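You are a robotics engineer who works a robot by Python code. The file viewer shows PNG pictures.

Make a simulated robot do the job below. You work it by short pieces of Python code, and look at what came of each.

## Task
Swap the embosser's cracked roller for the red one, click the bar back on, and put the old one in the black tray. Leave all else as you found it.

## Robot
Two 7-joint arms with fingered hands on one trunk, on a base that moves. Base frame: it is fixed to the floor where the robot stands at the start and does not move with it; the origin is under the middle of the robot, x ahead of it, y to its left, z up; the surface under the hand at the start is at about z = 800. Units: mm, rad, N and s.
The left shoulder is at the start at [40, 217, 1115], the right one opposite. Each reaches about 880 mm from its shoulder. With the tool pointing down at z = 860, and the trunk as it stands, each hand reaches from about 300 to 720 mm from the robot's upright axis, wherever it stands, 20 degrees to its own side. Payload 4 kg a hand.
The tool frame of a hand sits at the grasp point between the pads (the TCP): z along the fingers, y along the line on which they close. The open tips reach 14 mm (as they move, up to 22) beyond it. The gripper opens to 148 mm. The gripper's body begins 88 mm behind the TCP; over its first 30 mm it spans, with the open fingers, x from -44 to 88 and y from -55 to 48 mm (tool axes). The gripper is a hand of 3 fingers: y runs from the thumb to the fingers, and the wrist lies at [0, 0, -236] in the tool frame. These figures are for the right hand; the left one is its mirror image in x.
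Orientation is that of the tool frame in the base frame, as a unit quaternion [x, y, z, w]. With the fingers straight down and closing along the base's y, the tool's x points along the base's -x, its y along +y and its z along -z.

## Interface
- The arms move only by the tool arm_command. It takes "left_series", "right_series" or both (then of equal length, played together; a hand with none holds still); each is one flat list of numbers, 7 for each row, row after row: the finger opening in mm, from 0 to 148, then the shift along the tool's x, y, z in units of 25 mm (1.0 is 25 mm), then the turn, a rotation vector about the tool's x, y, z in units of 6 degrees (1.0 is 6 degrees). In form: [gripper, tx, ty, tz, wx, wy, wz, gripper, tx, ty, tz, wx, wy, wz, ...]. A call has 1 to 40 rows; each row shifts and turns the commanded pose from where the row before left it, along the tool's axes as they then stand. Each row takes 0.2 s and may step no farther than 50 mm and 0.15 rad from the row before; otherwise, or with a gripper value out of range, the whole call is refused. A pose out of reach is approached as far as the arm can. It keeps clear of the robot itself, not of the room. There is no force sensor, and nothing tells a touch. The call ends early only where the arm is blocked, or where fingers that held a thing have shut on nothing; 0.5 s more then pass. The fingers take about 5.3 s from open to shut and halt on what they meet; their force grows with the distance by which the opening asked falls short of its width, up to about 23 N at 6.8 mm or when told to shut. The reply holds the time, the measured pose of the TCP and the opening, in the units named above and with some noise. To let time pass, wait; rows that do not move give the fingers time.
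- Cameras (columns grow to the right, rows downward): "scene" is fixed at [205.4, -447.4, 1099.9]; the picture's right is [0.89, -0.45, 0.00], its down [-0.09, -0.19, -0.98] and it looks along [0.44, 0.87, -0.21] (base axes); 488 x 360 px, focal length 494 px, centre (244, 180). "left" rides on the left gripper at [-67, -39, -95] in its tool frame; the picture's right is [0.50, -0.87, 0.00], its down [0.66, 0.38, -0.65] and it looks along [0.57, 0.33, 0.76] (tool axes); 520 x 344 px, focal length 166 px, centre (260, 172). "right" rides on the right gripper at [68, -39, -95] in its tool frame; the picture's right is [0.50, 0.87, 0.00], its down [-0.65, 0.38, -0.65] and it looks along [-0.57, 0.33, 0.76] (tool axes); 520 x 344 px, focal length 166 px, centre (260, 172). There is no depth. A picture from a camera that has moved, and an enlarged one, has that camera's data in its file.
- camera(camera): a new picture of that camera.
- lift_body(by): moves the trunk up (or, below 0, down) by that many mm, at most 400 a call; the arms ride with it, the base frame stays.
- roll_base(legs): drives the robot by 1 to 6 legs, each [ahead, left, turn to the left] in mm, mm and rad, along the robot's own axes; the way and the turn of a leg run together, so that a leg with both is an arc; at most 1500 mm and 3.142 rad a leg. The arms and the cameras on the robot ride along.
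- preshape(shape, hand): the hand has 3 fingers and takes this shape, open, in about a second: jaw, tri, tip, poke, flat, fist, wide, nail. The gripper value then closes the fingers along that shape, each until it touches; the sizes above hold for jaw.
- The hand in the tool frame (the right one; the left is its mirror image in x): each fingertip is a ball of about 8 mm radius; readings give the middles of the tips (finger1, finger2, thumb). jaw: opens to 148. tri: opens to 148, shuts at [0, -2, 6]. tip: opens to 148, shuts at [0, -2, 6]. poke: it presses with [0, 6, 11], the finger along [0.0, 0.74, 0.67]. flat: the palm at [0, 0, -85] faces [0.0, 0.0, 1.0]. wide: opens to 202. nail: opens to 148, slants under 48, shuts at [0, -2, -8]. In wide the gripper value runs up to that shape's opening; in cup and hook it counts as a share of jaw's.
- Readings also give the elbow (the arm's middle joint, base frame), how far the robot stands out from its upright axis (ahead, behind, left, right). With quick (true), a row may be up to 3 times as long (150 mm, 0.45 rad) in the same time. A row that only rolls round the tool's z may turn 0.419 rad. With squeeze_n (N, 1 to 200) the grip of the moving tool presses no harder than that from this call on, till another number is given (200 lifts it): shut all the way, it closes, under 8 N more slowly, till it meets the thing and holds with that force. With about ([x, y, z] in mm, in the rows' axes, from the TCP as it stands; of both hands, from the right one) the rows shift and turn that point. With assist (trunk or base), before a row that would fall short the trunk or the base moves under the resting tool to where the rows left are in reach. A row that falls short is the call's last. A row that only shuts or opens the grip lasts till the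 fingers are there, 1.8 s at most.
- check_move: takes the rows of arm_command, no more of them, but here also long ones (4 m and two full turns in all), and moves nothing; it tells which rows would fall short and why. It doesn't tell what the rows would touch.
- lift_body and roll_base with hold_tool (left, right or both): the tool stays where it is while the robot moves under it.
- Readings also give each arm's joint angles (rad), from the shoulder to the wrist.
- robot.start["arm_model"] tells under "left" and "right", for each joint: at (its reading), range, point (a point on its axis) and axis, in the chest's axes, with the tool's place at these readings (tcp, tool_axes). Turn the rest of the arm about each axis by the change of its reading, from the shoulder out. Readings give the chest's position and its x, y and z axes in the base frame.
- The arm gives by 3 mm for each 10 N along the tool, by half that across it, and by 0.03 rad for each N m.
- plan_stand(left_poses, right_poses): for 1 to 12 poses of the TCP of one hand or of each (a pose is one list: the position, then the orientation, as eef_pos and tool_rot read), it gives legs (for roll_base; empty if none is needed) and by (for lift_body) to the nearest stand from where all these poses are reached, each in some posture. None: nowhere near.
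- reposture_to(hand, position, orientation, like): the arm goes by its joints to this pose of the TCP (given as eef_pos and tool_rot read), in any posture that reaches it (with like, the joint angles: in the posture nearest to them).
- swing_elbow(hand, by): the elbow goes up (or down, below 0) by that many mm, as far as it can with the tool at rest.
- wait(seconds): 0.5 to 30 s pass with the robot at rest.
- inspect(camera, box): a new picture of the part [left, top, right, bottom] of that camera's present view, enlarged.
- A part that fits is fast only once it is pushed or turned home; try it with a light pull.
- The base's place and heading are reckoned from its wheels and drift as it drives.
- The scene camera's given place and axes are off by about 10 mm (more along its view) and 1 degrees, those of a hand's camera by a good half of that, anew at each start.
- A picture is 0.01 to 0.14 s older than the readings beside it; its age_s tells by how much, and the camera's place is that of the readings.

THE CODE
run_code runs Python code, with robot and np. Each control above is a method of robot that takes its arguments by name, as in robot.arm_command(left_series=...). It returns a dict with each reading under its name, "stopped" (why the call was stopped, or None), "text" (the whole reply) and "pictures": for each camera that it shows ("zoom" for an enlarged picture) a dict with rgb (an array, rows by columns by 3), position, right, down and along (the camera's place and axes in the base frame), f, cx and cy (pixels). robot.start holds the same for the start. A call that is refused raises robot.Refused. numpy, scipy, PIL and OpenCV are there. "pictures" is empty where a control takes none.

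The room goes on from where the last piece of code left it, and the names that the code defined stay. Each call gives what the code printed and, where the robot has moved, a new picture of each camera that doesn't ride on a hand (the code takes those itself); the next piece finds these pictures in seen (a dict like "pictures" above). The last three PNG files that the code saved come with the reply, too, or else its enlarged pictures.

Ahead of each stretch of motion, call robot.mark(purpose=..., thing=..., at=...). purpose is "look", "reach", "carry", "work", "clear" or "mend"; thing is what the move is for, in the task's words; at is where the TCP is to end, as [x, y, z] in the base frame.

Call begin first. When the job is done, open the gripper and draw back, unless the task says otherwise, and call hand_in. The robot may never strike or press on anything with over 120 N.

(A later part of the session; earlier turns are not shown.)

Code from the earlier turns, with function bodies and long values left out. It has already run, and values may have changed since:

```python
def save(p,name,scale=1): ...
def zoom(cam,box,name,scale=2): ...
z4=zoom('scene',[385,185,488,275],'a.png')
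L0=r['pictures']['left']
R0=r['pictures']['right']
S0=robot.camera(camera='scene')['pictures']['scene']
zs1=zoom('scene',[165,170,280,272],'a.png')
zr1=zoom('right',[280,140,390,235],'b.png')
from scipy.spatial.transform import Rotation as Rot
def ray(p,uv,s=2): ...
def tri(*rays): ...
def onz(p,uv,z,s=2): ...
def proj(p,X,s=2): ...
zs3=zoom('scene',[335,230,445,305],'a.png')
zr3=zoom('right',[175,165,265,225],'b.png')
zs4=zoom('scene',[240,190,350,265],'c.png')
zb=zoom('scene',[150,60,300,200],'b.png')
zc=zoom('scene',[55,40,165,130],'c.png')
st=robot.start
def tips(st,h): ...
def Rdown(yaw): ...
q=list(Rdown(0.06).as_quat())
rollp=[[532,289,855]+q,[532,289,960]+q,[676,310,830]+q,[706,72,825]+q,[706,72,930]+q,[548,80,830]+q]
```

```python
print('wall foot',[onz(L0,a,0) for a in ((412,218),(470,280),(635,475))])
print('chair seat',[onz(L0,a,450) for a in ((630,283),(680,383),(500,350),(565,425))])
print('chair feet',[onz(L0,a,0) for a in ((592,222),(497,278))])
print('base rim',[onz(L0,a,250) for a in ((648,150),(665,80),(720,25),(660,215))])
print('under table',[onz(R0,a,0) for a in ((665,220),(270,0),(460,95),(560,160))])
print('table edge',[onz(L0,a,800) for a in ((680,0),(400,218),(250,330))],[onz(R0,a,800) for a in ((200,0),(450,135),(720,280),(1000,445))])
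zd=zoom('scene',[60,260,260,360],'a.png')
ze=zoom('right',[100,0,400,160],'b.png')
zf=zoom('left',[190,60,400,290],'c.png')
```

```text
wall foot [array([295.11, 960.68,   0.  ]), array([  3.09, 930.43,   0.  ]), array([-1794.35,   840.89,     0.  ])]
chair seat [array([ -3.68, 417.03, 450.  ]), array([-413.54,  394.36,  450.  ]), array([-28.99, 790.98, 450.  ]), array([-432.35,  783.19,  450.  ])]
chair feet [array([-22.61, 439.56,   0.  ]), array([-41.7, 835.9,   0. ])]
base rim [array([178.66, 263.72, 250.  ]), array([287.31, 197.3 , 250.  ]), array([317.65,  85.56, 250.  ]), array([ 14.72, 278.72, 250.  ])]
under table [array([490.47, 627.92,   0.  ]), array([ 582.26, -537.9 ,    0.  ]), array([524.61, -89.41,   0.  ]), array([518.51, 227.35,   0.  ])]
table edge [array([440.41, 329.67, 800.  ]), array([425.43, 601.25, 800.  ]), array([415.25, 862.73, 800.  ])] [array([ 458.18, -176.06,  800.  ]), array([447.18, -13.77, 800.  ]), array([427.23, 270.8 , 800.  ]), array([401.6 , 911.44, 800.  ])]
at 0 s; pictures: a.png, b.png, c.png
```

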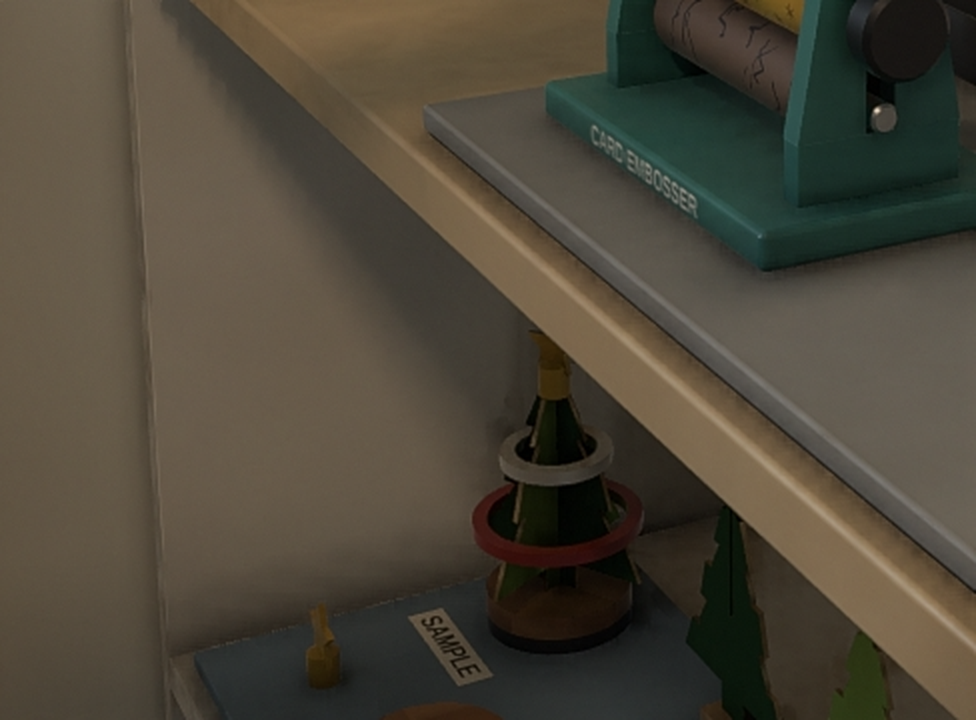

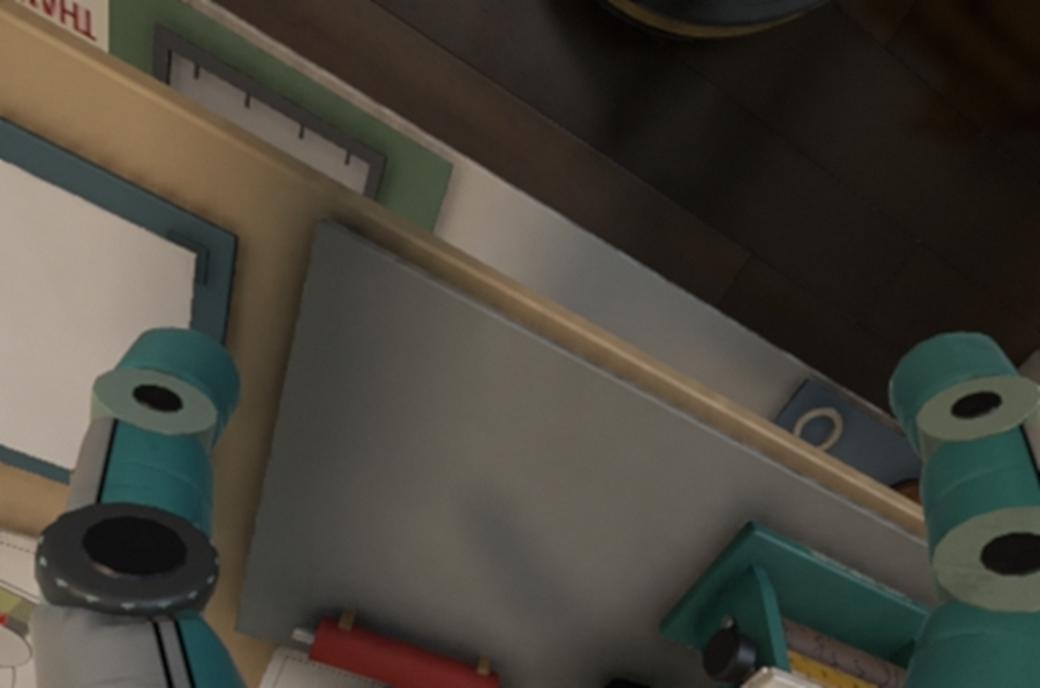

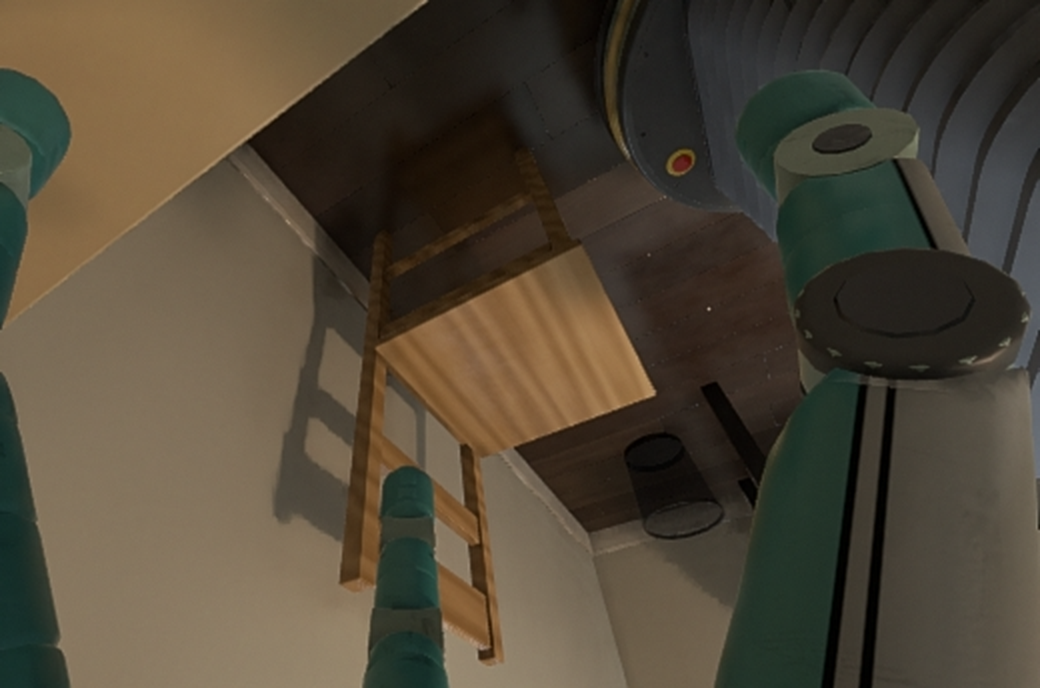

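```python
from scipy.optimize import least_squares
AM=robot.start['arm_model']
def fk(h,q):
    m=AM[h];R=np.eye(3);t=np.zeros(3);pts=[]
    for i in range(7):
        p=np.array(m['point'][i]);a=np.array(m['axis'][i]);a=a/np.linalg.norm(a)
        pts.append(R@p+t)
        Ri=Rot.from_rotvec(a*(q[i]-m['at'][i])).as_matrix()
        t=t+R@(p-Ri@p);R=R@Ri
    return R@np.array(m['tcp'])+t,R@np.array(m['tool_axes']).T,np.array(pts)
def ik(h,P,Rt,chest,q0,ez=None):
    rg=np.array(AM[h]['range'])
    def f(q):
        p,R,pts=fk(h,q)
        r=list(p+chest-P)+list(200*Rot.from_matrix(R@Rt.as_matrix().T).as_rotvec())
        r.append(0.02*(pts[3][2]+chest[2]-ez) if ez else 0)
        return r
    s=least_squares(f,np.clip(q0,rg[:,0]+1e-3,rg[:,1]-1e-3),bounds=(rg[:,0],rg[:,1]))
    return s.x,np.linalg.norm(s.fun[:6]),fk(h,s.x)[2][3]+chest
chest=np.array([126,50,1113.])
rng=np.random.default_rng(0)
for yaw in (0.06,0.06+np.pi):
    sols=[]
    for k in range(40):
        rg=np.array(AM['left']['range']);q0=rng.uniform(rg[:,0],rg[:,1])
        q_,e,el=ik('left',np.array([532,289,900.]),Rdown(yaw),chest,q0,1150)
        if e<1 and not any(np.abs(q_-s).max()<0.2 for s in sols): sols.append(q_);print(yaw,q_,el)
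print(ik('right',np.array([525,278,928.]),Rdown(0.06+np.pi/2),chest,st['right_joint angles'],1200))
```

```text
0.06 [ 1.73  0.92 -1.71  2.13 -2.07  1.83 -2.45] [ 403.87  536.99 1150.  ]
0.06 [-1.15  2.28  1.08  2.13 -1.87  1.54 -2.36] [ 401.29  525.39 1207.59]
0.06 [ 1.73  0.92 -1.71  2.13  2.23 -1.83  1.84] [ 403.97  536.9  1150.  ]
0.06 [-1.15  2.28  1.08  2.13  2.17 -1.54  1.69] [ 401.39  525.28 1207.63]
3.201592653589793 [ 1.73  0.92 -1.71  2.13 -2.07  1.83  0.69] [ 403.9   536.96 1150.  ]
3.201592653589793 [ 1.73  0.92 -1.71  2.13  2.23 -1.83 -1.3 ] [ 404.    536.87 1150.  ]
3.201592653589793 [-1.15  2.28  1.08  2.13 -1.87  1.54  0.79] [ 401.32  525.36 1207.6 ]
3.201592653589793 [-1.15  2.28  1.08  2.13  2.17 -1.54 -1.45] [ 401.43  525.24 1207.65]
(array([ 1.77, -0.4 , -1.66,  1.13,  2.38, -1.81,  0.45]), np.float64(0.165278470898309), array([ 479.02,    2.4 , 1176.2 ]))
at 0 s; pictures: none, as the robot has not moved
```

```python
def ikb(h,P,yaw,base,q0,ez=1170,cz=1113):
    Rb=Rot.from_euler('z',base[2]);Pl=Rb.inv().apply(np.array(P,float)-[base[0],base[1],0])
    q_,e,el=ik(h,Pl,Rdown(yaw-base[2]),np.array([5,0,cz]),q0,ez)
    return q_,round(e,1),Rb.apply(el)+[base[0],base[1],0]
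qL=[1.73,0.92,-1.71,2.13,-2.07,1.83,0.69]
for base in ((120,90,0.1),(130,100,0.12),(130,110,0.06),(130,80,0.18)):
    print(base,'chair gap',np.hypot(base[0]+4,base[1]-417)-280)
    for P in ([525,278,928],[525,278,990],[480,0,1000]): print('  R',P,*ikb('right',P,0.06+np.pi/2,base,st['right_joint angles'],1200))
    for P in ([525,289,855],[525,289,980],[668,310,830],[698,72,825],[698,72,950],[560,90,830],[500,520,1000]): print('  L',P,*ikb('left',P,0.06+np.pi,base,qL,1150))
```

```text
(120, 90, 0.1) chair gap 69.72131762304684
  R [525, 278, 928] [ 1.82 -0.17 -1.74  1.42  2.37 -1.69  0.52] 0.0 [ 515.02    1.11 1200.  ]
  R [525, 278, 990] [ 1.81 -0.16 -1.51  1.36  2.47 -2.01  0.68] 0.0 [ 515.47   -0.09 1200.  ]
  R [480, 0, 1000] [ 1.83  0.61 -1.43  2.23  2.61 -2.04  0.81] 0.0 [ 502.49 -276.23 1200.  ]
  L [525, 289, 855] [ 1.71  0.67 -1.84  2.07 -2.04  1.62  0.86] 0.0 [ 418.89  540.65 1150.  ]
  L [525, 289, 980] [ 1.66  0.66 -1.35  2.02 -2.18  2.24  0.54] 0.0 [ 419.88  539.44 1150.  ]
  L [668, 310, 830] [ 1.71  0.46 -1.99  1.41 -1.8   1.47  0.43] 0.0 [ 460.85  477.58 1150.  ]
  L [698, 72, 825] [ 1.72 -0.21 -2.22  0.86 -1.38  1.4   0.46] 0.0 [ 496.96  244.36 1150.  ]
  L [698, 72, 950] [ 1.66 -0.13 -1.47  0.85 -2.28  2.1   0.23] 0.0 [ 500.15  266.09 1150.  ]
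  L [560, 90, 830] [ 1.69  0.09 -1.89  1.68 -1.91  1.49  1.09] 0.0 [ 500.22  349.67 1150.  ]
  L [500, 520, 1000] [ 1.75  1.18 -1.41  1.87 -2.29  2.38 -0.21] 0.0 [ 267.46  649.08 1150.  ]
(130, 100, 0.12) chair gap 64.15839376659113
  R [525, 278, 928] [ 1.82 -0.11 -1.72  1.51  2.35 -1.69  0.59] 0.0 [ 533.25    1.06 1200.  ]
  R [525, 278, 990] [ 1.8  -0.11 -1.5   1.46  2.47 -2.01  0.74] 0.0 [ 533.64   -0.12 1200.  ]
  R [480, 0, 1000] [ 1.84  0.66 -1.42  2.29  2.62 -2.04  0.84] 0.0 [ 511.57 -275.34 1200.  ]
  L [525, 289, 855] [ 1.71  0.63 -1.84  2.09 -2.05  1.62  0.9 ] 0.0 [ 429.47  544.85 1150.  ]
  L [525, 289, 980] [ 1.66  0.62 -1.34  2.04 -2.17  2.24  0.58] 0.0 [ 430.44  543.62 1150.  ]
  L [668, 310, 830] [ 1.7   0.43 -1.98  1.44 -1.82  1.48  0.46] 0.0 [ 467.65  485.65 1150.  ]
  L [698, 72, 825] [ 1.72 -0.24 -2.2   0.87 -1.39  1.4   0.49] 0.0 [ 501.68  249.72 1150.  ]
  L [698, 72, 950] [ 1.66 -0.17 -1.46  0.86 -2.28  2.1   0.25] 0.0 [ 505.12  271.02 1150.  ]
  L [560, 90, 830] [ 1.69  0.05 -1.88  1.68 -1.91  1.49  1.11] 0.0 [ 506.76  351.09 1150.  ]
  L [500, 520, 1000] [ 1.74  1.16 -1.39  1.91 -2.28  2.37 -0.17] 0.0 [ 273.42  659.27 1150.  ]
(130, 110, 0.06) chair gap 54.97014792366201
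  R [525, 278, 928] [ 1.82 -0.15 -1.72  1.49  2.36 -1.69  0.55] 0.0 [ 522.57    0.94 1200.  ]
  R [525, 278, 990] [ 1.8  -0.15 -1.5   1.44  2.47 -2.01  0.7 ] 0.0 [ 522.94   -0.24 1200.  ]
  R [480, 0, 1000] [ 1.83  0.63 -1.43  2.26  2.61 -2.04  0.78] 0.0 [ 494.56 -276.76 1200.  ]
  L [525, 289, 855] [ 1.71  0.67 -1.84  2.13 -2.06  1.62  0.96] 0.0 [ 445.24  550.2  1150.  ]
  L [525, 289, 980] [ 1.66  0.67 -1.34  2.08 -2.16  2.24  0.64] 0.0 [ 446.21  548.93 1150.  ]
  L [668, 310, 830] [ 1.71  0.5  -1.98  1.51 -1.84  1.48  0.53] 0.0 [ 478.98  497.79 1150.  ]
  L [698, 72, 825] [ 1.71 -0.16 -2.14  0.95 -1.48  1.41  0.57] 0.0 [ 515.79  264.16 1150.  ]
  L [698, 72, 950] [ 1.66 -0.1  -1.47  0.93 -2.27  2.1   0.32] 0.0 [ 518.63  283.29 1150.  ]
  L [560, 90, 830] [ 1.69  0.09 -1.88  1.72 -1.92  1.49  1.16] 0.0 [ 520.35  353.49 1150.  ]
  L [500, 520, 1000] [ 1.78  1.23 -1.42  1.97 -2.25  2.37 -0.12] 0.0 [ 280.56  670.27 1150.  ]
(130, 80, 0.18) chair gap 82.66375611577178
  R [525, 278, 928] [ 1.82 -0.1  -1.73  1.49  2.36 -1.69  0.61] 0.0 [ 540.06    1.34 1200.  ]
  R [525, 278, 990] [ 1.8  -0.1  -1.51  1.44  2.47 -2.01  0.77] 0.0 [ 540.51    0.18 1200.  ]
  R [480, 0, 1000] [ 1.84  0.66 -1.41  2.31  2.63 -2.04  0.92] 0.0 [ 533.31 -271.97 1200.  ]
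  L [525, 289, 855] [ 1.7   0.6  -1.83  2.04 -2.03  1.62  0.82] 0.0 [ 407.79  535.67 1150.  ]
  L [525, 289, 980] [ 1.66  0.6  -1.35  1.99 -2.19  2.24  0.49] 0.0 [ 408.79  534.49 1150.  ]
  L [668, 310, 830] [ 1.7   0.38 -1.99  1.36 -1.78  1.47  0.38] 0.0 [ 453.5   468.05 1150.  ]
  L [698, 72, 825] [ 1.73 -0.29 -2.25  0.83 -1.33  1.4   0.42] 0.0 [ 489.5   235.25 1150.  ]
  L [698, 72, 950] [ 1.66 -0.21 -1.46  0.81 -2.28  2.1   0.19] 0.0 [ 492.83  258.33 1150.  ]
  L [560, 90, 830] [ 1.69  0.03 -1.88  1.67 -1.9   1.49  1.05] 0.0 [ 491.83  347.59 1150.  ]
  L [500, 520, 1000] [ 1.72  1.09 -1.38  1.82 -2.31  2.38 -0.26] 0.0 [ 262.14  638.98 1150.  ]
at 0 s; pictures: none, as the robot has not moved
```

```python
# keep sharp start views for later calibration
K={}
robot.mark(purpose='reach',thing='bar',at=[560,162,1003])
r=robot.roll_base(legs=[[115,82,0.06]])
print(r['text'])
r=robot.camera(camera='right');R1=r['pictures']['right'];save(R1,'a.png',2);print(r['text'])
```

```text
time: 2.2
left_eef_pos: [482.6, 589.9, 1033.0]
left_tool_rot: [-0.03, 1.0, -0.001, 0.0]
left_width: 148.1
left_shape: jaw
left_fingertips: [[-70.6, 40.5, 5.4], [71.6, 40.7, 6.2], [0.3, -82.2, 6.5]]
left_joint angles: [1.752, -0.094, 1.278, 1.719, 0.473, 2.34, 2.161]
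left_elbow: [493.7, 322.6, 1187.1]
right_eef_pos: [554.2, 162.7, 1003.3]
right_tool_rot: [-0.031, 1.0, 0.0, -0.001]
right_width: 148.0
right_shape: jaw
right_fingertips: [[71.4, 41.4, 5.7], [-71.5, 40.5, 6.0], [-0.2, -81.8, 6.6]]
right_joint angles: [1.857, 0.106, -1.546, 1.581, 2.506, -1.984, 0.565]
right_elbow: [512.8, -115.1, 1221.0]
trunk travel left (down, up): [-285.0, 221.0]
robot x, y, heading: [112.2, 84.6, 0.064]
stands out: [531.0, 276.0, 539.0, 286.0]
chest position: [115.0, 88.2, 1113.4]
chest axes: [[0.9981, 0.0622, -0.0043], [-0.0622, 0.9981, -0.0007], [0.0042, 0.0009, 1.0]]
taken
at 2 s; pictures: scene, a.png
```

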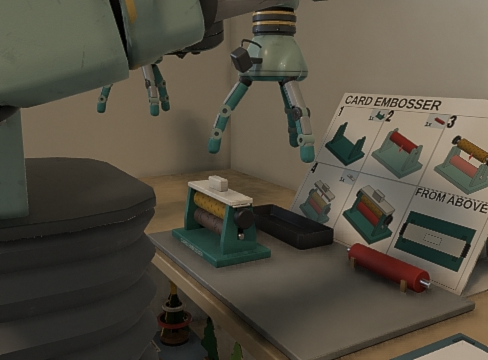

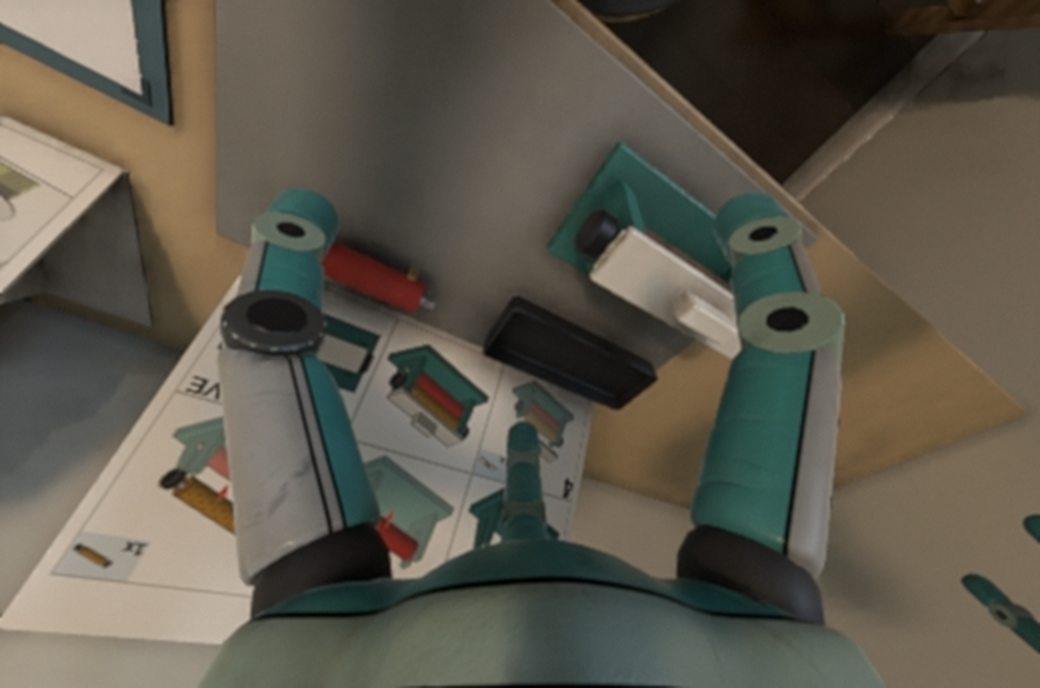

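```python
print(r.keys())
zr4=zoom('right',[262,62,392,188],'a.png')
zr5=zoom('right',[230,138,340,212],'b.png')
zs5=zoom('scene',[195,70,325,170],'c.png')
ps=[robot.camera(camera='right')['pictures']['right'] for i in range(6)]
for p in ps: print(p['position'],np.round(np.array(p['along'])*1000,1),np.round(np.array(p['right'])*1000,1))
```

```text
dict_keys(['stopped', 'text', 'taken', 'pictures'])
[ 489.5  119.2 1096.9] [ 543.   361.8 -757.8] [-554.5  832.2   -0.2]
[ 489.5  119.2 1096.9] [ 543.   361.8 -757.8] [-554.5  832.2   -0.2]
[ 489.5  119.2 1096.9] [ 543.   361.8 -757.8] [-554.5  832.2   -0.2]
[ 489.5  119.2 1096.9] [ 543.   361.8 -757.8] [-554.5  832.2   -0.2]
[ 489.5  119.2 1096.9] [ 543.   361.8 -757.8] [-554.5  832.2   -0.2]
[ 489.5  119.2 1096.9] [ 543.   361.8 -757.8] [-554.5  832.2   -0.2]
at 2 s; pictures: a.png, b.png, c.png
```

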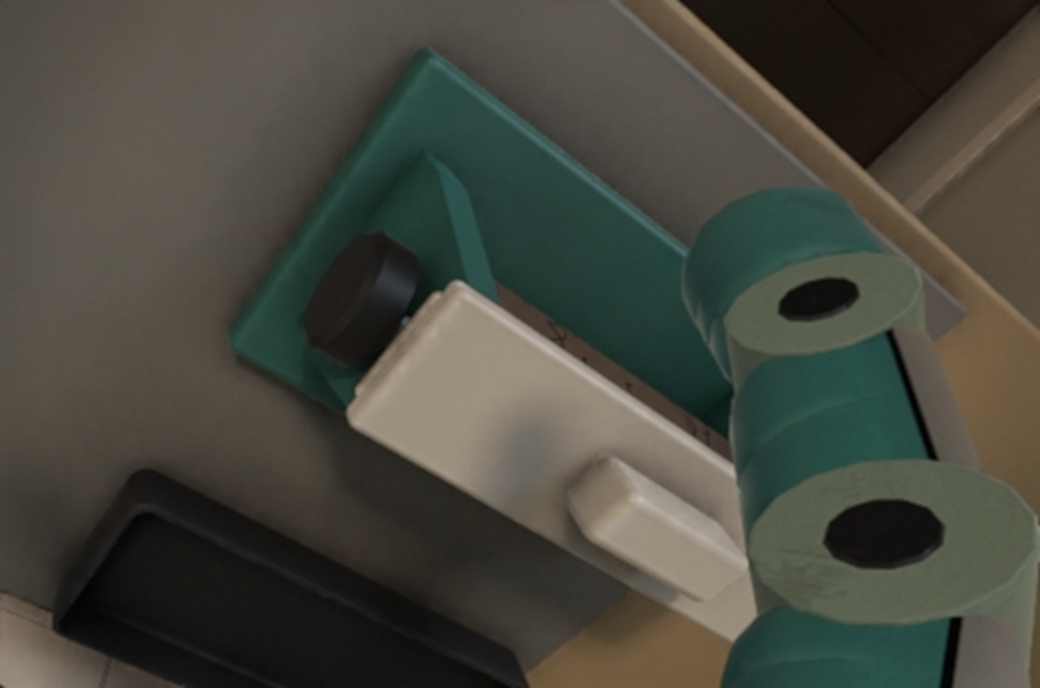

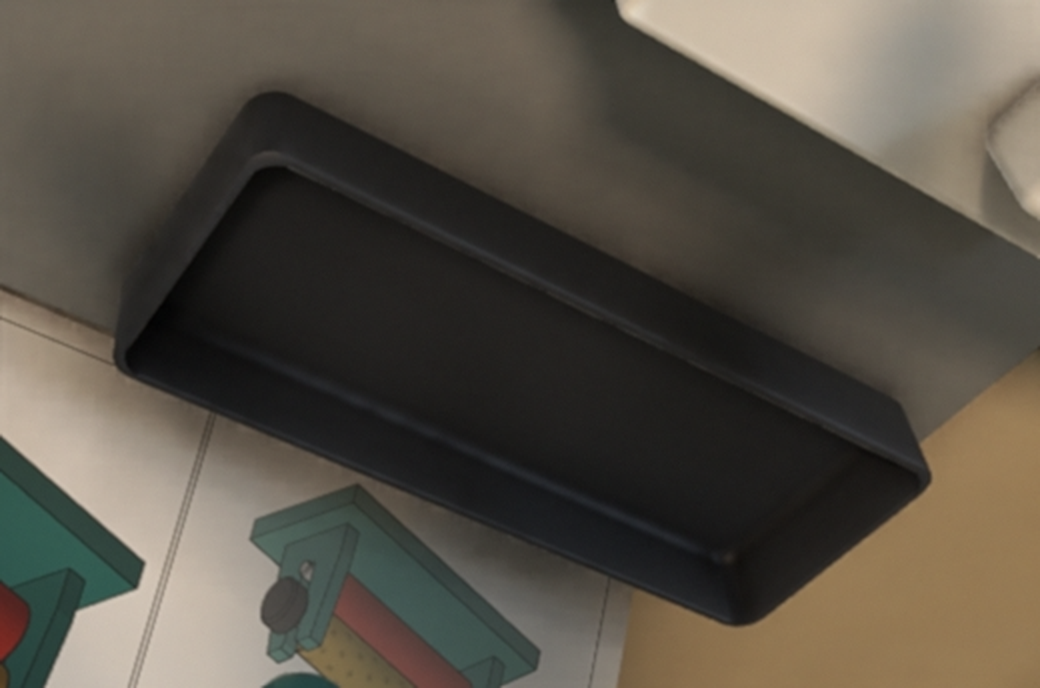

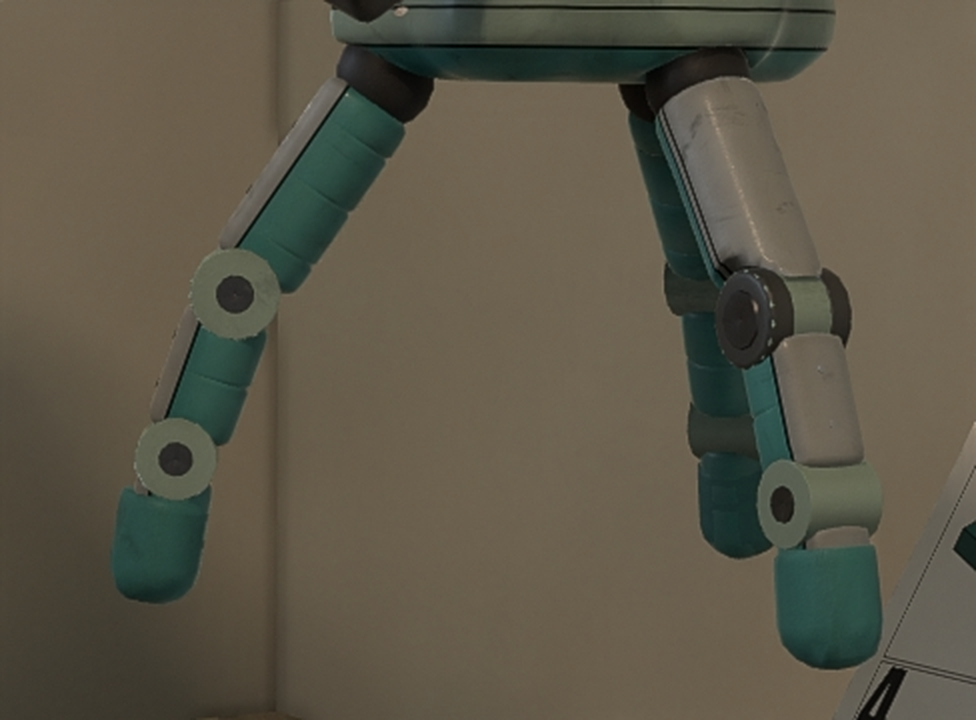

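```python
st1={'right_eef_pos':[554.2,162.7,1003.3],'right_tool_rot':[-0.031,1,0,-0.001],'right_fingertips':st['right_fingertips']}
print(proj(zs5,tips(st1,'right')))
pairs={'base top near-front':((443,640),(431,57)),'base top near-back':((826,563),(232,347)),'bar top near-front':((547,220),(458,290)),'bar top near-back':((700,201),(350,423)),
'cheek foot front':((496,599),(425,152)),'handle top near front':((472,74),(634,497)),'handle top near back':((526,69),(592,541)),'handle far front':((391,45),(746,564)),'handle far back':((443,38),(704,600))}
for k,(a,b) in pairs.items(): print(k,*tri(ray(zs1,a),ray(zr4,b)))
base=(112.2,84.6,0.064)
PL=[505,505,1000]
like,e,el=ikb('left',PL,0.06+np.pi,base,qL,1170);print(like,e,el)
robot.mark(purpose='reach',thing='yellow roller',at=PL)
try:
    r=robot.reposture_to(hand='left',position=PL,orientation=list(Rdown(0.06+np.pi).as_quat()),like=list(like))
    print(r['text'])
except robot.Refused as ex: print('refused',ex)
```

```text
[[154.29 550.75]
 [742.44 506.47]
 [820.75 613.44]]
base top near-front [487.   207.5  820.45] [1.6, 1.6]
base top near-back [582.88 211.85 821.07] [0.2, 0.2]
bar top near-front [515.37 214.76 909.29] [1.3, 1.3]
bar top near-back [552.75 216.8  908.95] [0.4, 0.4]
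cheek foot front [505.32 222.   821.93] [0.9, 0.9]
handle top near front [523.73 272.01 929.45] [1.7, 1.7]
handle top near back [537.59 274.04 929.11] [1.0, 1.0]
handle far front [520.81 311.58 928.76] [2.6, 2.6]
handle far back [533.58 311.54 929.64] [1.8, 1.8]
[ 1.93  1.19 -1.64  1.87 -2.16  2.24 -0.11] 0.0 [ 269.09  639.58 1170.  ]
refused it found no way there; nothing moved
at 2 s; pictures: scene
```

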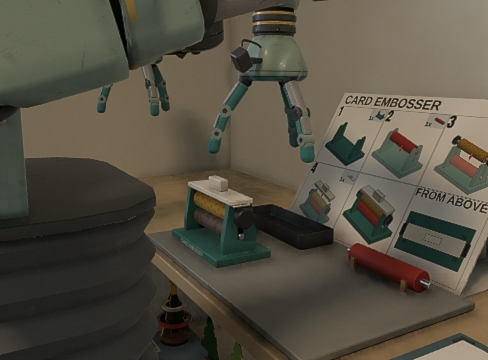

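```python
cur={'left':(np.array([482.6,589.9,1033.0]),Rot.from_quat([-0.03,1,-0.001,0]),148.),'right':(np.array([554.2,162.7,1003.3]),Rot.from_quat([-0.031,1,0,-0.001]),148.)}
def rows_from(p0,R0_,poses):
    out=[];p=np.array(p0,float);R=R0_
    for P,Rn,g in poses:
        P=np.array(P,float)
        out+=[float(g)]+list(R.inv().apply(P-p)/25)+list((R.inv()*Rn).as_rotvec()/np.radians(6))
        p,R=P,Rn
    return [float(x) for x in out]
for yaw in (0.06,0.06+np.pi):
    Rr=Rdown(yaw)
    print(robot.check_move(left_series=rows_from(*cur['left'][:2],[([505,505,1000],Rr,70),([528,295,980],Rr,70),([528,295,855],Rr,70),([528,295,950],Rr,70),([700,78,950],Rr,70),([700,78,825],Rr,70)]))['text'])
q0=np.array([1.752,-0.094,1.278,1.719,0.473,2.34,2.161])
Rb=Rot.from_euler('z',base[2]);C=np.array([115,88.2,1113.4])
def dev(q0,q1):
    P=np.array([Rb.apply(fk('left',q0+(q1-q0)*t)[0])+C for t in np.linspace(0,1,21)])
    a,b=P[0],P[-1];u=b-a;t=np.clip((P-a)@u/(u@u),0,1)
    return np.linalg.norm(P-a-np.outer(t,u),axis=1).max(),min(a[2],b[2])-P[:,2].min(),P
print(dev(q0,like))
```

```text
left hand would fall short: row 2, 3, 4, 5, 6 (row 2: the arm would meet the robot's body; short by 113.0 mm and 0.0 rad; no clear posture reaches the last pose from here; it does with the base 0.0 mm ahead and -100.0 to the left; it does with the tool turned by [-0.524, -0.035, 0.0] rad about the base axes; with assist the robot looks for a place from which the rows are in reach)
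left fingertips at the last pose, as now bent (base frame): [[746.0, 9.0, 819.0], [737.0, 151.0, 819.0], [619.0, 73.0, 819.0]]
left hand would fall short: row 1, 2, 3, 4, 5, 6 (row 1: joint 6, 7 at its end (1 is at the shoulder); short by 20.0 mm and 0.332 rad; no clear posture reaches the last pose from here; it does with the base 0.0 mm ahead and -100.0 to the left; with assist the robot looks for a place from which the rows are in reach)
left fingertips at the last pose, as now bent (base frame): [[655.0, 146.0, 819.0], [664.0, 4.0, 819.0], [782.0, 83.0, 819.0]]
(np.float64(478.1792897303694), np.float64(0.0), array([[ 477.07,  589.18, 1037.24],
       [ 419.13,  617.58, 1080.32],
       [ 360.14,  630.3 , 1125.04],
       [ 303.59,  627.1 , 1169.57],
       [ 252.95,  608.82, 1212.03],
       [ 211.4 ,  577.35, 1250.62],
       [ 181.59,  535.54, 1283.71],
       [ 165.3 ,  486.93, 1309.93],
       [ 163.38,  435.51, 1328.23],
       [ 175.58,  385.42, 1337.91],
       [ 200.61,  340.58, 1338.64],
       [ 236.24,  304.44, 1330.47],
       [ 279.48,  279.7 , 1313.8 ],
       [ 326.85,  268.13, 1289.33],
       [ 374.64,  270.49, 1258.05],
       [ 419.22,  286.55, 1221.15],
       [ 457.31,  315.11, 1179.97],
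       [ 486.23,  354.21, 1135.92],
       [ 504.04,  401.36, 1090.43],
       [ 509.65,  453.69, 1044.85],
       [ 502.81,  508.28, 1000.4 ]]))
at 2 s; pictures: scene
```

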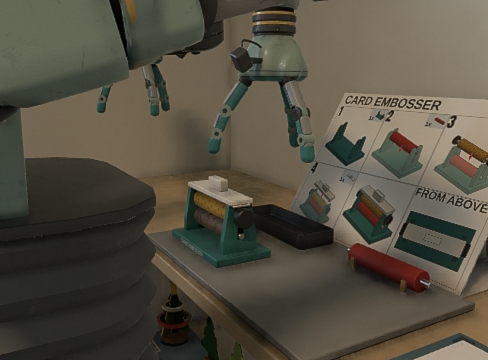

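```python
qa=list(Rdown(0.06).as_quat());qb=list(Rdown(0.06+np.pi).as_quat());qc=list(Rdown(0.06+np.pi/2).as_quat())
for P in ([528,295,980],[528,295,855],[672,315,830],[700,78,825],[700,78,900],[560,100,830]):
    print(P,[robot.plan_stand(left_poses=[P+q_])['text'].replace('\n',' ') for q_ in (qa,qb)],'| R',[robot.plan_stand(right_poses=[P+q_])['text'].replace('\n',' ') for q_ in (qa,qb)])
print(robot.check_move(right_series=rows_from(*cur['right'][:2],[([528,285,980],Rdown(0.06+np.pi/2),70),([528,285,925],Rdown(0.06+np.pi/2),70),([528,285,850],Rdown(0.06+np.pi/2),70)]))['text'])
```

```text
[528, 295, 980] ['legs: [] by: 0.0', 'legs: [] by: 0.0'] | R ['legs: [[75.0, 75.0, 0.0]] by: 0.0', 'legs: [[75.0, 75.0, 0.0]] by: 0.0']
[528, 295, 855] ['legs: [] by: 0.0', 'legs: [] by: 0.0'] | R ['legs: [[0.0, 0.0, 0.262]] by: 0.0', 'legs: [[0.0, 0.0, 0.262]] by: 0.0']
[672, 315, 830] ['legs: [[75.0, 0.0, 0.0]] by: 0.0', 'legs: [[75.0, 0.0, 0.0]] by: 0.0'] | R ['legs: [[75.0, 75.0, 0.0], [0.0, 0.0, 0.262]] by: 0.0', 'legs: [[75.0, 75.0, 0.0], [0.0, 0.0, 0.262]] by: 0.0']
[700, 78, 825] ['legs: [[0.0, 0.0, -0.524]] by: 0.0', 'legs: [[0.0, 0.0, -0.524]] by: 0.0'] | R ['legs: [[75.0, 0.0, 0.0]] by: 0.0', 'legs: [[75.0, 0.0, 0.0]] by: 0.0']
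[700, 78, 900] ['legs: [[75.0, -150.0, 0.0]] by: 0.0', 'legs: [[75.0, -150.0, 0.0]] by: 0.0'] | R ['legs: [[75.0, 0.0, 0.0]] by: 0.0', 'legs: [[75.0, 0.0, 0.0]] by: 0.0']
[560, 100, 830] ['legs: [[0.0, -75.0, 0.0]] by: 100.0', 'legs: [[0.0, -75.0, 0.0]] by: 100.0'] | R ['legs: [] by: 0.0', 'legs: [] by: 0.0']
right hand would fall short: row 1, 2, 3 (row 1: the arm would meet the other arm; short by 57.0 mm and 0.0 rad; another posture of the arm reaches the last pose; with assist the robot looks for a place from which the rows are in reach)
right fingertips at the last pose, as now bent (base frame): [[455.0, 321.0, 845.0], [596.0, 330.0, 845.0], [533.0, 203.0, 845.0]]
at 2 s; pictures: scene
```

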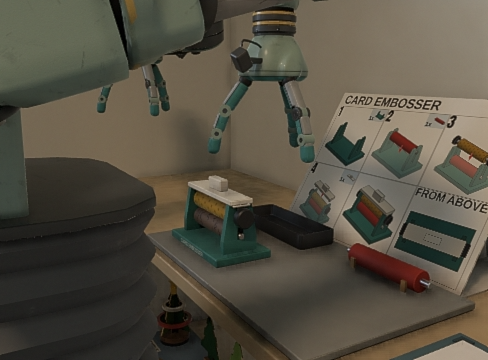

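```python
L1=robot.camera(camera='left')['pictures']['left'];save(L1,'a.png',2)
qR=np.array(st['right_joint angles']);qR[6]=-0.7
for b in ((112,85,0.42),(115,100,0.45),(115,100,0.5)):
  for cz in (1113,1170):
    print(b,cz)
    for P in ([523,295,920],[523,295,990],[520,295,850],[664,315,830],[664,315,900],[692,78,825],[692,78,900],[520,110,830],[590,100,830]): print('  R',P,*ikb('right',P,0.06+np.pi,b,qR,cz+90,cz))
```

```text
(112, 85, 0.42) 1113
  R [523, 295, 920] [ 1.83  0.15 -1.8   1.64  2.32 -1.64 -0.86] 0.0 [ 570.9    23.85 1203.  ]
  R [523, 295, 990] [ 1.81  0.16 -1.55  1.58  2.47 -1.99 -0.69] 0.0 [ 571.97   20.88 1203.  ]
  R [520, 295, 850] [ 1.85  0.08 -2.06  1.65  2.21 -1.3  -0.98] 0.0 [ 562.42   45.01 1203.  ]
  R [664, 315, 830] [ 1.86 -0.13 -2.57  0.99  2.85 -1.19 -1.79] 0.0 [ 532.75  103.62 1192.68]
  R [664, 315, 900] [ 1.86  0.   -2.17  1.    2.6  -1.5  -1.53] 0.0 [ 551.05   68.54 1203.  ]
  R [692, 78, 825] [ 1.92  0.58 -2.35  1.62  2.21 -1.17 -1.63] 0.0 [ 589.86 -139.6  1203.  ]
  R [692, 78, 900] [ 1.91  0.68 -2.06  1.63  2.29 -1.55 -1.48] 0.0 [ 584.71 -170.97 1203.  ]
  R [520, 110, 830] [ 1.9   0.54 -2.18  2.2   1.9  -1.24 -0.87] 0.0 [ 591.47 -122.59 1203.  ]
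  R [590, 100, 830] [ 1.91  0.6  -2.23  1.99  2.   -1.23 -1.17] 0.0 [ 589.41 -143.3  1203.  ]
(112, 85, 0.42) 1170
  R [523, 295, 920] [ 1.85  0.1  -2.01  1.64  2.23 -1.37 -0.97] 0.0 [ 564.89   39.23 1260.  ]
  R [523, 295, 990] [ 1.83  0.15 -1.75  1.63  2.34 -1.7  -0.83] 0.0 [ 571.56   22.02 1260.  ]
  R [520, 295, 850] [ 1.87 -0.03 -2.3   1.62  2.2  -1.   -1.12] 0.0 [ 545.75   78.19 1260.  ]
  R [664, 315, 830] [ 1.73 -0.14 -2.57  0.93  2.76 -1.13 -1.8 ] 0.0 [ 537.48  108.98 1205.72]
  R [664, 315, 900] [ 1.88 -0.13 -2.56  1.    2.86 -1.21 -1.79] 0.0 [ 531.41  101.96 1258.42]
  R [692, 78, 825] [ 1.89  0.46 -2.57  1.58  2.22 -0.89 -1.76] 0.0 [ 594.19 -100.27 1252.23]
  R [692, 78, 900] [ 1.92  0.61 -2.28  1.63  2.22 -1.27 -1.59] 0.0 [ 588.51 -149.75 1260.  ]
  R [520, 110, 830] [ 1.89  0.41 -2.43  2.15  1.69 -0.95 -0.87] 0.0 [ 591.76  -77.49 1260.  ]
  R [590, 100, 830] [ 1.91  0.47 -2.46  1.95  1.87 -0.92 -1.23] 0.0 [ 592.33 -100.72 1260.  ]
(115, 100, 0.45) 1113
  R [523, 295, 920] [ 1.83  0.22 -1.8   1.73  2.3  -1.64 -0.8 ] 0.0 [ 584.73   26.66 1203.  ]
  R [523, 295, 990] [ 1.81  0.23 -1.55  1.68  2.48 -1.99 -0.64] 0.0 [ 585.65   23.68 1203.  ]
  R [520, 295, 850] [ 1.85  0.16 -2.05  1.74  2.17 -1.31 -0.92] 0.0 [ 577.34   48.01 1203.  ]
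  R [664, 315, 830] [ 1.88 -0.02 -2.49  1.13  2.7  -1.15 -1.71] 0.0 [ 553.43   98.31 1203.  ]
  R [664, 315, 900] [ 1.85  0.12 -2.09  1.14  2.49 -1.52 -1.43] 0.0 [ 572.61   59.76 1203.  ]
  R [692, 78, 825] [ 1.94  0.67 -2.37  1.69  2.16 -1.18 -1.6 ] 0.0 [ 595.12 -141.99 1203.  ]
  R [692, 78, 900] [ 1.94  0.76 -2.08  1.7   2.27 -1.55 -1.46] 0.0 [ 588.22 -172.46 1203.  ]
  R [520, 110, 830] [ 1.91  0.61 -2.21  2.26  1.86 -1.25 -0.83] 0.0 [ 598.34 -120.37 1203.  ]
  R [590, 100, 830] [ 1.93  0.67 -2.26  2.05  1.97 -1.23 -1.15] 0.0 [ 594.89 -143.25 1203.  ]
(115, 100, 0.45) 1170
  R [523, 295, 920] [ 1.85  0.17 -2.    1.74  2.19 -1.37 -0.91] 0.0 [ 579.55   42.06 1260.  ]
  R [523, 295, 990] [ 1.83  0.23 -1.75  1.72  2.33 -1.71 -0.78] 0.0 [ 585.3    24.82 1260.  ]
  R [520, 295, 850] [ 1.87  0.05 -2.29  1.71  2.11 -1.01 -1.03] 0.0 [ 562.81   80.9  1260.  ]
  R [664, 315, 830] [ 1.78 -0.06 -2.57  1.08  2.68 -1.04 -1.76] 0.0 [ 553.76  112.03 1222.85]
  R [664, 315, 900] [ 1.87  0.02 -2.4   1.14  2.63 -1.22 -1.64] 0.0 [ 559.22   87.84 1260.  ]
  R [692, 78, 825] [ 1.9   0.55 -2.57  1.64  2.14 -0.9  -1.71] 0.0 [ 601.7  -103.99 1252.43]
  R [692, 78, 900] [ 1.94  0.7  -2.3   1.7   2.18 -1.27 -1.57] 0.0 [ 593.2  -151.82 1260.  ]
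  R [520, 110, 830] [ 1.91  0.47 -2.46  2.22  1.62 -0.95 -0.82] 0.0 [ 600.73  -73.81 1260.  ]
  R [590, 100, 830] [ 1.92  0.55 -2.49  2.01  1.81 -0.93 -1.18] 0.0 [ 600.11 -100.48 1260.  ]
(115, 100, 0.5) 1113
  R [523, 295, 920] [ 1.84  0.28 -1.8   1.78  2.29 -1.65 -0.77] 0.0 [ 594.8    29.17 1203.  ]
  R [523, 295, 990] [ 1.82  0.29 -1.55  1.73  2.48 -1.99 -0.61] 0.0 [ 595.67   26.19 1203.  ]
  R [520, 295, 850] [ 1.85  0.22 -2.05  1.79  2.15 -1.31 -0.88] 0.0 [ 587.66   50.63 1203.  ]
  R [664, 315, 830] [ 1.87  0.08 -2.43  1.21  2.58 -1.16 -1.62] 0.0 [ 570.09   90.59 1203.  ]
  R [664, 315, 900] [ 1.85  0.2  -2.07  1.22  2.45 -1.52 -1.38] 0.0 [ 585.87   55.38 1203.  ]
  R [692, 78, 825] [ 1.96  0.74 -2.39  1.74  2.13 -1.18 -1.57] 0.0 [ 602.01 -144.9  1203.  ]
  R [692, 78, 900] [ 1.97  0.83 -2.11  1.75  2.26 -1.55 -1.44] 0.0 [ 594.36 -174.92 1203.  ]
  R [520, 110, 830] [ 1.93  0.67 -2.24  2.31  1.84 -1.25 -0.8 ] 0.0 [ 606.65 -117.37 1203.  ]
  R [590, 100, 830] [ 1.95  0.74 -2.29  2.1   1.95 -1.23 -1.12] 0.0 [ 602.41 -142.98 1203.  ]
(115, 100, 0.5) 1170
  R [523, 295, 920] [ 1.85  0.23 -2.01  1.79  2.17 -1.37 -0.87] 0.0 [ 589.83   44.58 1260.  ]
  R [523, 295, 990] [ 1.83  0.29 -1.75  1.77  2.32 -1.71 -0.74] 0.0 [ 595.34   27.33 1260.  ]
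  R [520, 295, 850] [ 1.87  0.11 -2.29  1.76  2.07 -1.01 -0.98] 0.0 [ 573.71   83.37 1260.  ]
  R [664, 315, 830] [ 1.8   0.01 -2.57  1.15  2.63 -1.01 -1.72] 0.0 [ 565.14  112.21 1230.46]
  R [664, 315, 900] [ 1.87  0.11 -2.35  1.21  2.54 -1.23 -1.56] 0.0 [ 574.7    81.32 1260.  ]
  R [692, 78, 825] [ 1.92  0.63 -2.57  1.69  2.09 -0.92 -1.66] 0.0 [ 609.77 -109.37 1250.87]
  R [692, 78, 900] [ 1.97  0.77 -2.32  1.75  2.15 -1.27 -1.54] 0.0 [ 599.85 -154.57 1260.  ]
  R [520, 110, 830] [ 1.92  0.53 -2.48  2.26  1.59 -0.96 -0.77] 0.0 [ 609.53  -69.69 1260.  ]
  R [590, 100, 830] [ 1.94  0.61 -2.51  2.05  1.78 -0.93 -1.14] 0.0 [ 608.46  -99.89 1260.  ]
at 2 s; pictures: a.png
```

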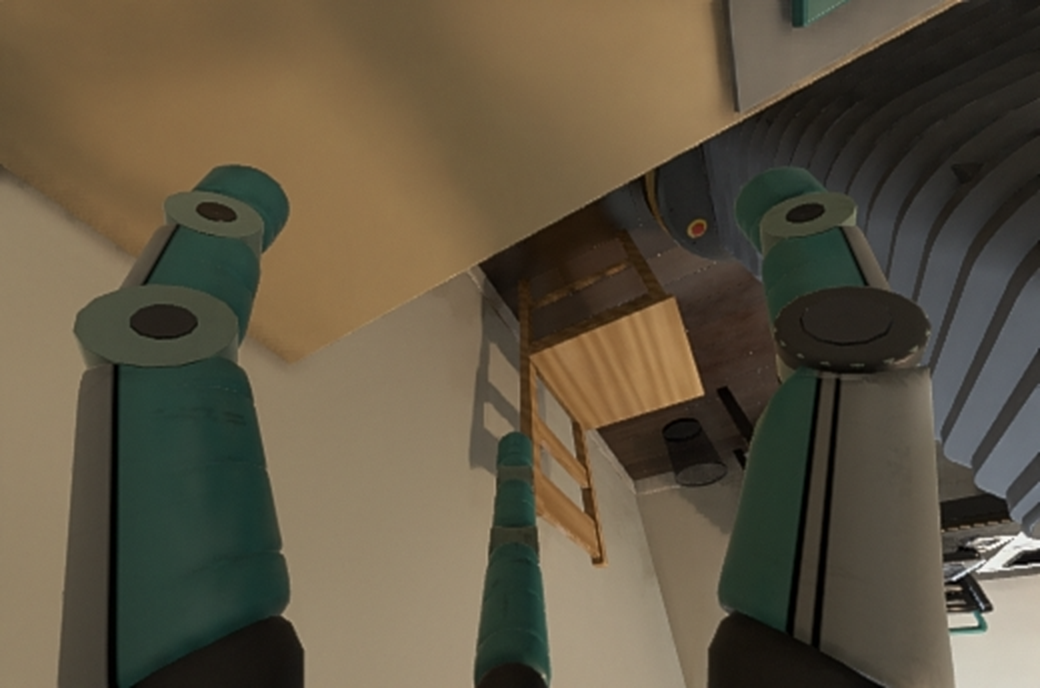

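```python
robot.mark(purpose='reach',thing='bar',at=[488,355,1003])
r=robot.roll_base(legs=[[8,18,0.42]])
print(r['text'])
def upd(r):
    global last
    last=r
    for h in ('left','right'):
        cur[h]=(np.array(r[h+'_eef_pos'],float),Rot.from_quat(r[h+'_tool_rot']),float(r[h+'_width']))
upd(r)
R2=robot.camera(camera='right')['pictures']['right'];save(R2,'a.png',2)
Rr=Rdown(0.06+np.pi)
print(robot.check_move(right_series=rows_from(*cur['right'][:2],[(P,Rr,70) for P in ([523,295,980],[523,295,850],[523,295,950],[666,318,900],[666,318,828],[666,318,900],[695,78,900],[695,78,822],[695,78,940],[520,100,940],[520,100,830])]))['text'])
```

```text
time: 4.0
left_eef_pos: [251.8, 717.3, 1032.5]
left_tool_rot: [-0.237, 0.971, 0.0, -0.001]
left_width: 148.1
left_shape: jaw
left_fingertips: [[-70.6, 40.5, 5.4], [71.6, 40.7, 6.2], [0.3, -82.2, 6.5]]
left_joint angles: [1.752, -0.098, 1.278, 1.719, 0.471, 2.342, 2.162]
left_elbow: [373.1, 478.9, 1188.1]
right_eef_pos: [490.3, 355.7, 1002.7]
right_tool_rot: [-0.238, 0.971, 0.0, -0.001]
right_width: 148.0
right_shape: jaw
right_fingertips: [[71.4, 41.4, 5.7], [-71.5, 40.5, 6.0], [-0.2, -81.8, 6.6]]
right_joint angles: [1.857, 0.108, -1.546, 1.581, 2.506, -1.984, 0.565]
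right_elbow: [564.7, 88.4, 1221.0]
trunk travel left (down, up): [-285.0, 221.0]
robot x, y, heading: [116.7, 106.1, 0.482]
stands out: [532.0, 276.0, 538.0, 287.0]
chest position: [118.6, 110.0, 1113.3]
chest axes: [[0.8869, 0.462, -0.0051], [-0.462, 0.8869, -0.0002], [0.0044, 0.0025, 1.0]]
every row is in reach
right fingertips at the last pose, as now bent (base frame): [[482.0, 27.0, 825.0], [474.0, 169.0, 825.0], [601.0, 105.0, 825.0]]
at 4 s; pictures: scene, a.png
```

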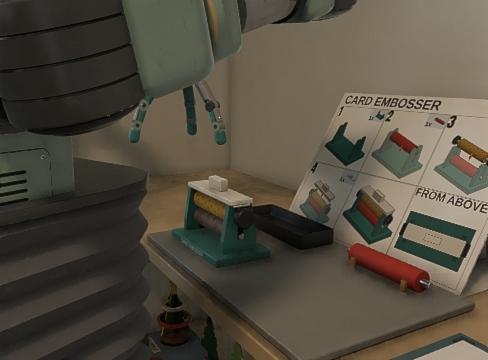

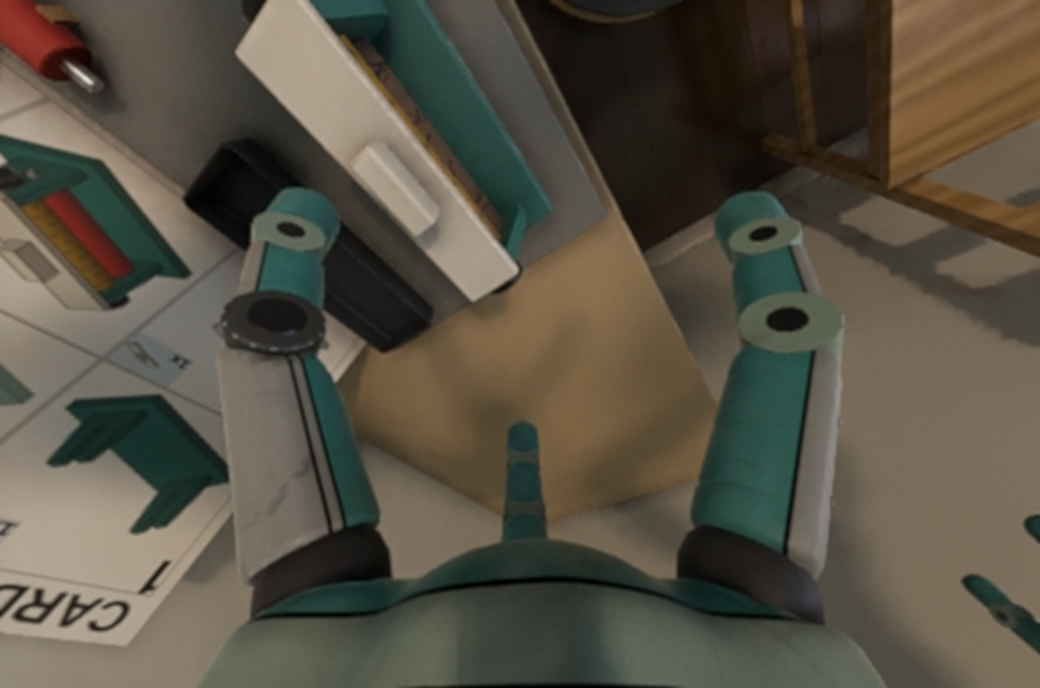

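```python
import cv2, time
def mosaic(cam,box=None,k=4):
    W,H=(488,360) if cam=='scene' else (520,344)
    tw,th=W/k,H/k
    if box is None: box=[0,0,W,H]
    out=np.zeros((H*k,W*k,3),np.uint8);meta=None
    for j in range(k):
        for i in range(k):
            b=[i*tw,j*th,(i+1)*tw,(j+1)*th]
            if b[2]<=box[0] or b[0]>=box[2] or b[3]<=box[1] or b[1]>=box[3]: continue
            z=robot.inspect(camera=cam,box=b)['pictures']['zoom']
            out[j*H:(j+1)*H,i*W:(i+1)*W]=z['rgb']
            if meta is None:
                meta=dict(z);meta['cx']=z['cx']+i*W;meta['cy']=z['cy']+j*H
    meta['rgb']=out
    meta['tcp']=(cur['right'][0].copy(),cur['right'][1]);meta['tips']=np.array(last['right_fingertips'])
    return meta
def crop(p,box,s=1.0,gamma=1.0):
    x0,y0,x1,y1=[int(v) for v in box]
    q=dict(p);im=p['rgb'][y0:y1,x0:x1]
    if s!=1: im=cv2.resize(im,None,fx=s,fy=s,interpolation=cv2.INTER_CUBIC if s>1 else cv2.INTER_AREA)
    if gamma!=1: im=(255*(im/255.)**gamma).astype(np.uint8)
    q['rgb']=im;q['f']=p['f']*s;q['cx']=(p['cx']-x0)*s;q['cy']=(p['cy']-y0)*s
    return q
t=time.time()
M2=mosaic('right');S2=mosaic('scene',[122,0,488,360]);print(time.time()-t)
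print({k:v for k,v in M2.items() if k!='rgb'});print({k:v for k,v in S2.items() if k!='rgb'})
save(crop(M2,[300,0,1300,750],1,0.8),'a.png');save(crop(M2,[0,200,800,1100],1,0.8),'b.png');save(crop(S2,[488,340,988,640],2,0.8),'c.png')
print(proj(crop(S2,[488,340,988,640],2),tips(last,'right'),1))
```

```text
11.576704978942871
{'position': array([ 448.2,  289.8, 1097. ]), 'right': array([-0.84,  0.54,  0.  ]), 'down': array([0.41, 0.64, 0.65]), 'along': array([ 0.35,  0.55, -0.76]), 'f': 664.0, 'cx': 1040.0, 'cy': 688.0, 'age_s': 0.022, 'tcp': (array([ 490.3,  355.7, 1002.7]), Rotation.from_matrix(array([[-0.89, -0.46, -0.  ],
                            [-0.46,  0.89, -0.  ],
                            [ 0.  ,  0.  , -1.  ]]))), 'tips': array([[ 71.4,  41.4,   5.7],
       [-71.5,  40.5,   6. ],
       [ -0.2, -81.8,   6.6]])}
{'position': array([ 205.4, -447.4, 1099.9]), 'right': array([ 0.89, -0.45,  0.  ]), 'down': array([-0.09, -0.19, -0.98]), 'along': array([ 0.44,  0.87, -0.21]), 'f': 1978.2, 'cx': 976.0, 'cy': 720.0, 'age_s': 0.044, 'tcp': (array([ 490.3,  355.7, 1002.7]), Rotation.from_matrix(array([[-0.89, -0.46, -0.  ],
                            [-0.46,  0.89, -0.  ],
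                            [ 0.  ,  0.  , -1.  ]]))), 'tips': array([[ 71.4,  41.4,   5.7],
       [-71.5,  40.5,   6. ],
       [ -0.2, -81.8,   6.6]])}
[[104.1  417.38]
 [570.13 357.96]
 [788.73 431.61]]
at 4 s; pictures: a.png, b.png, c.png
```

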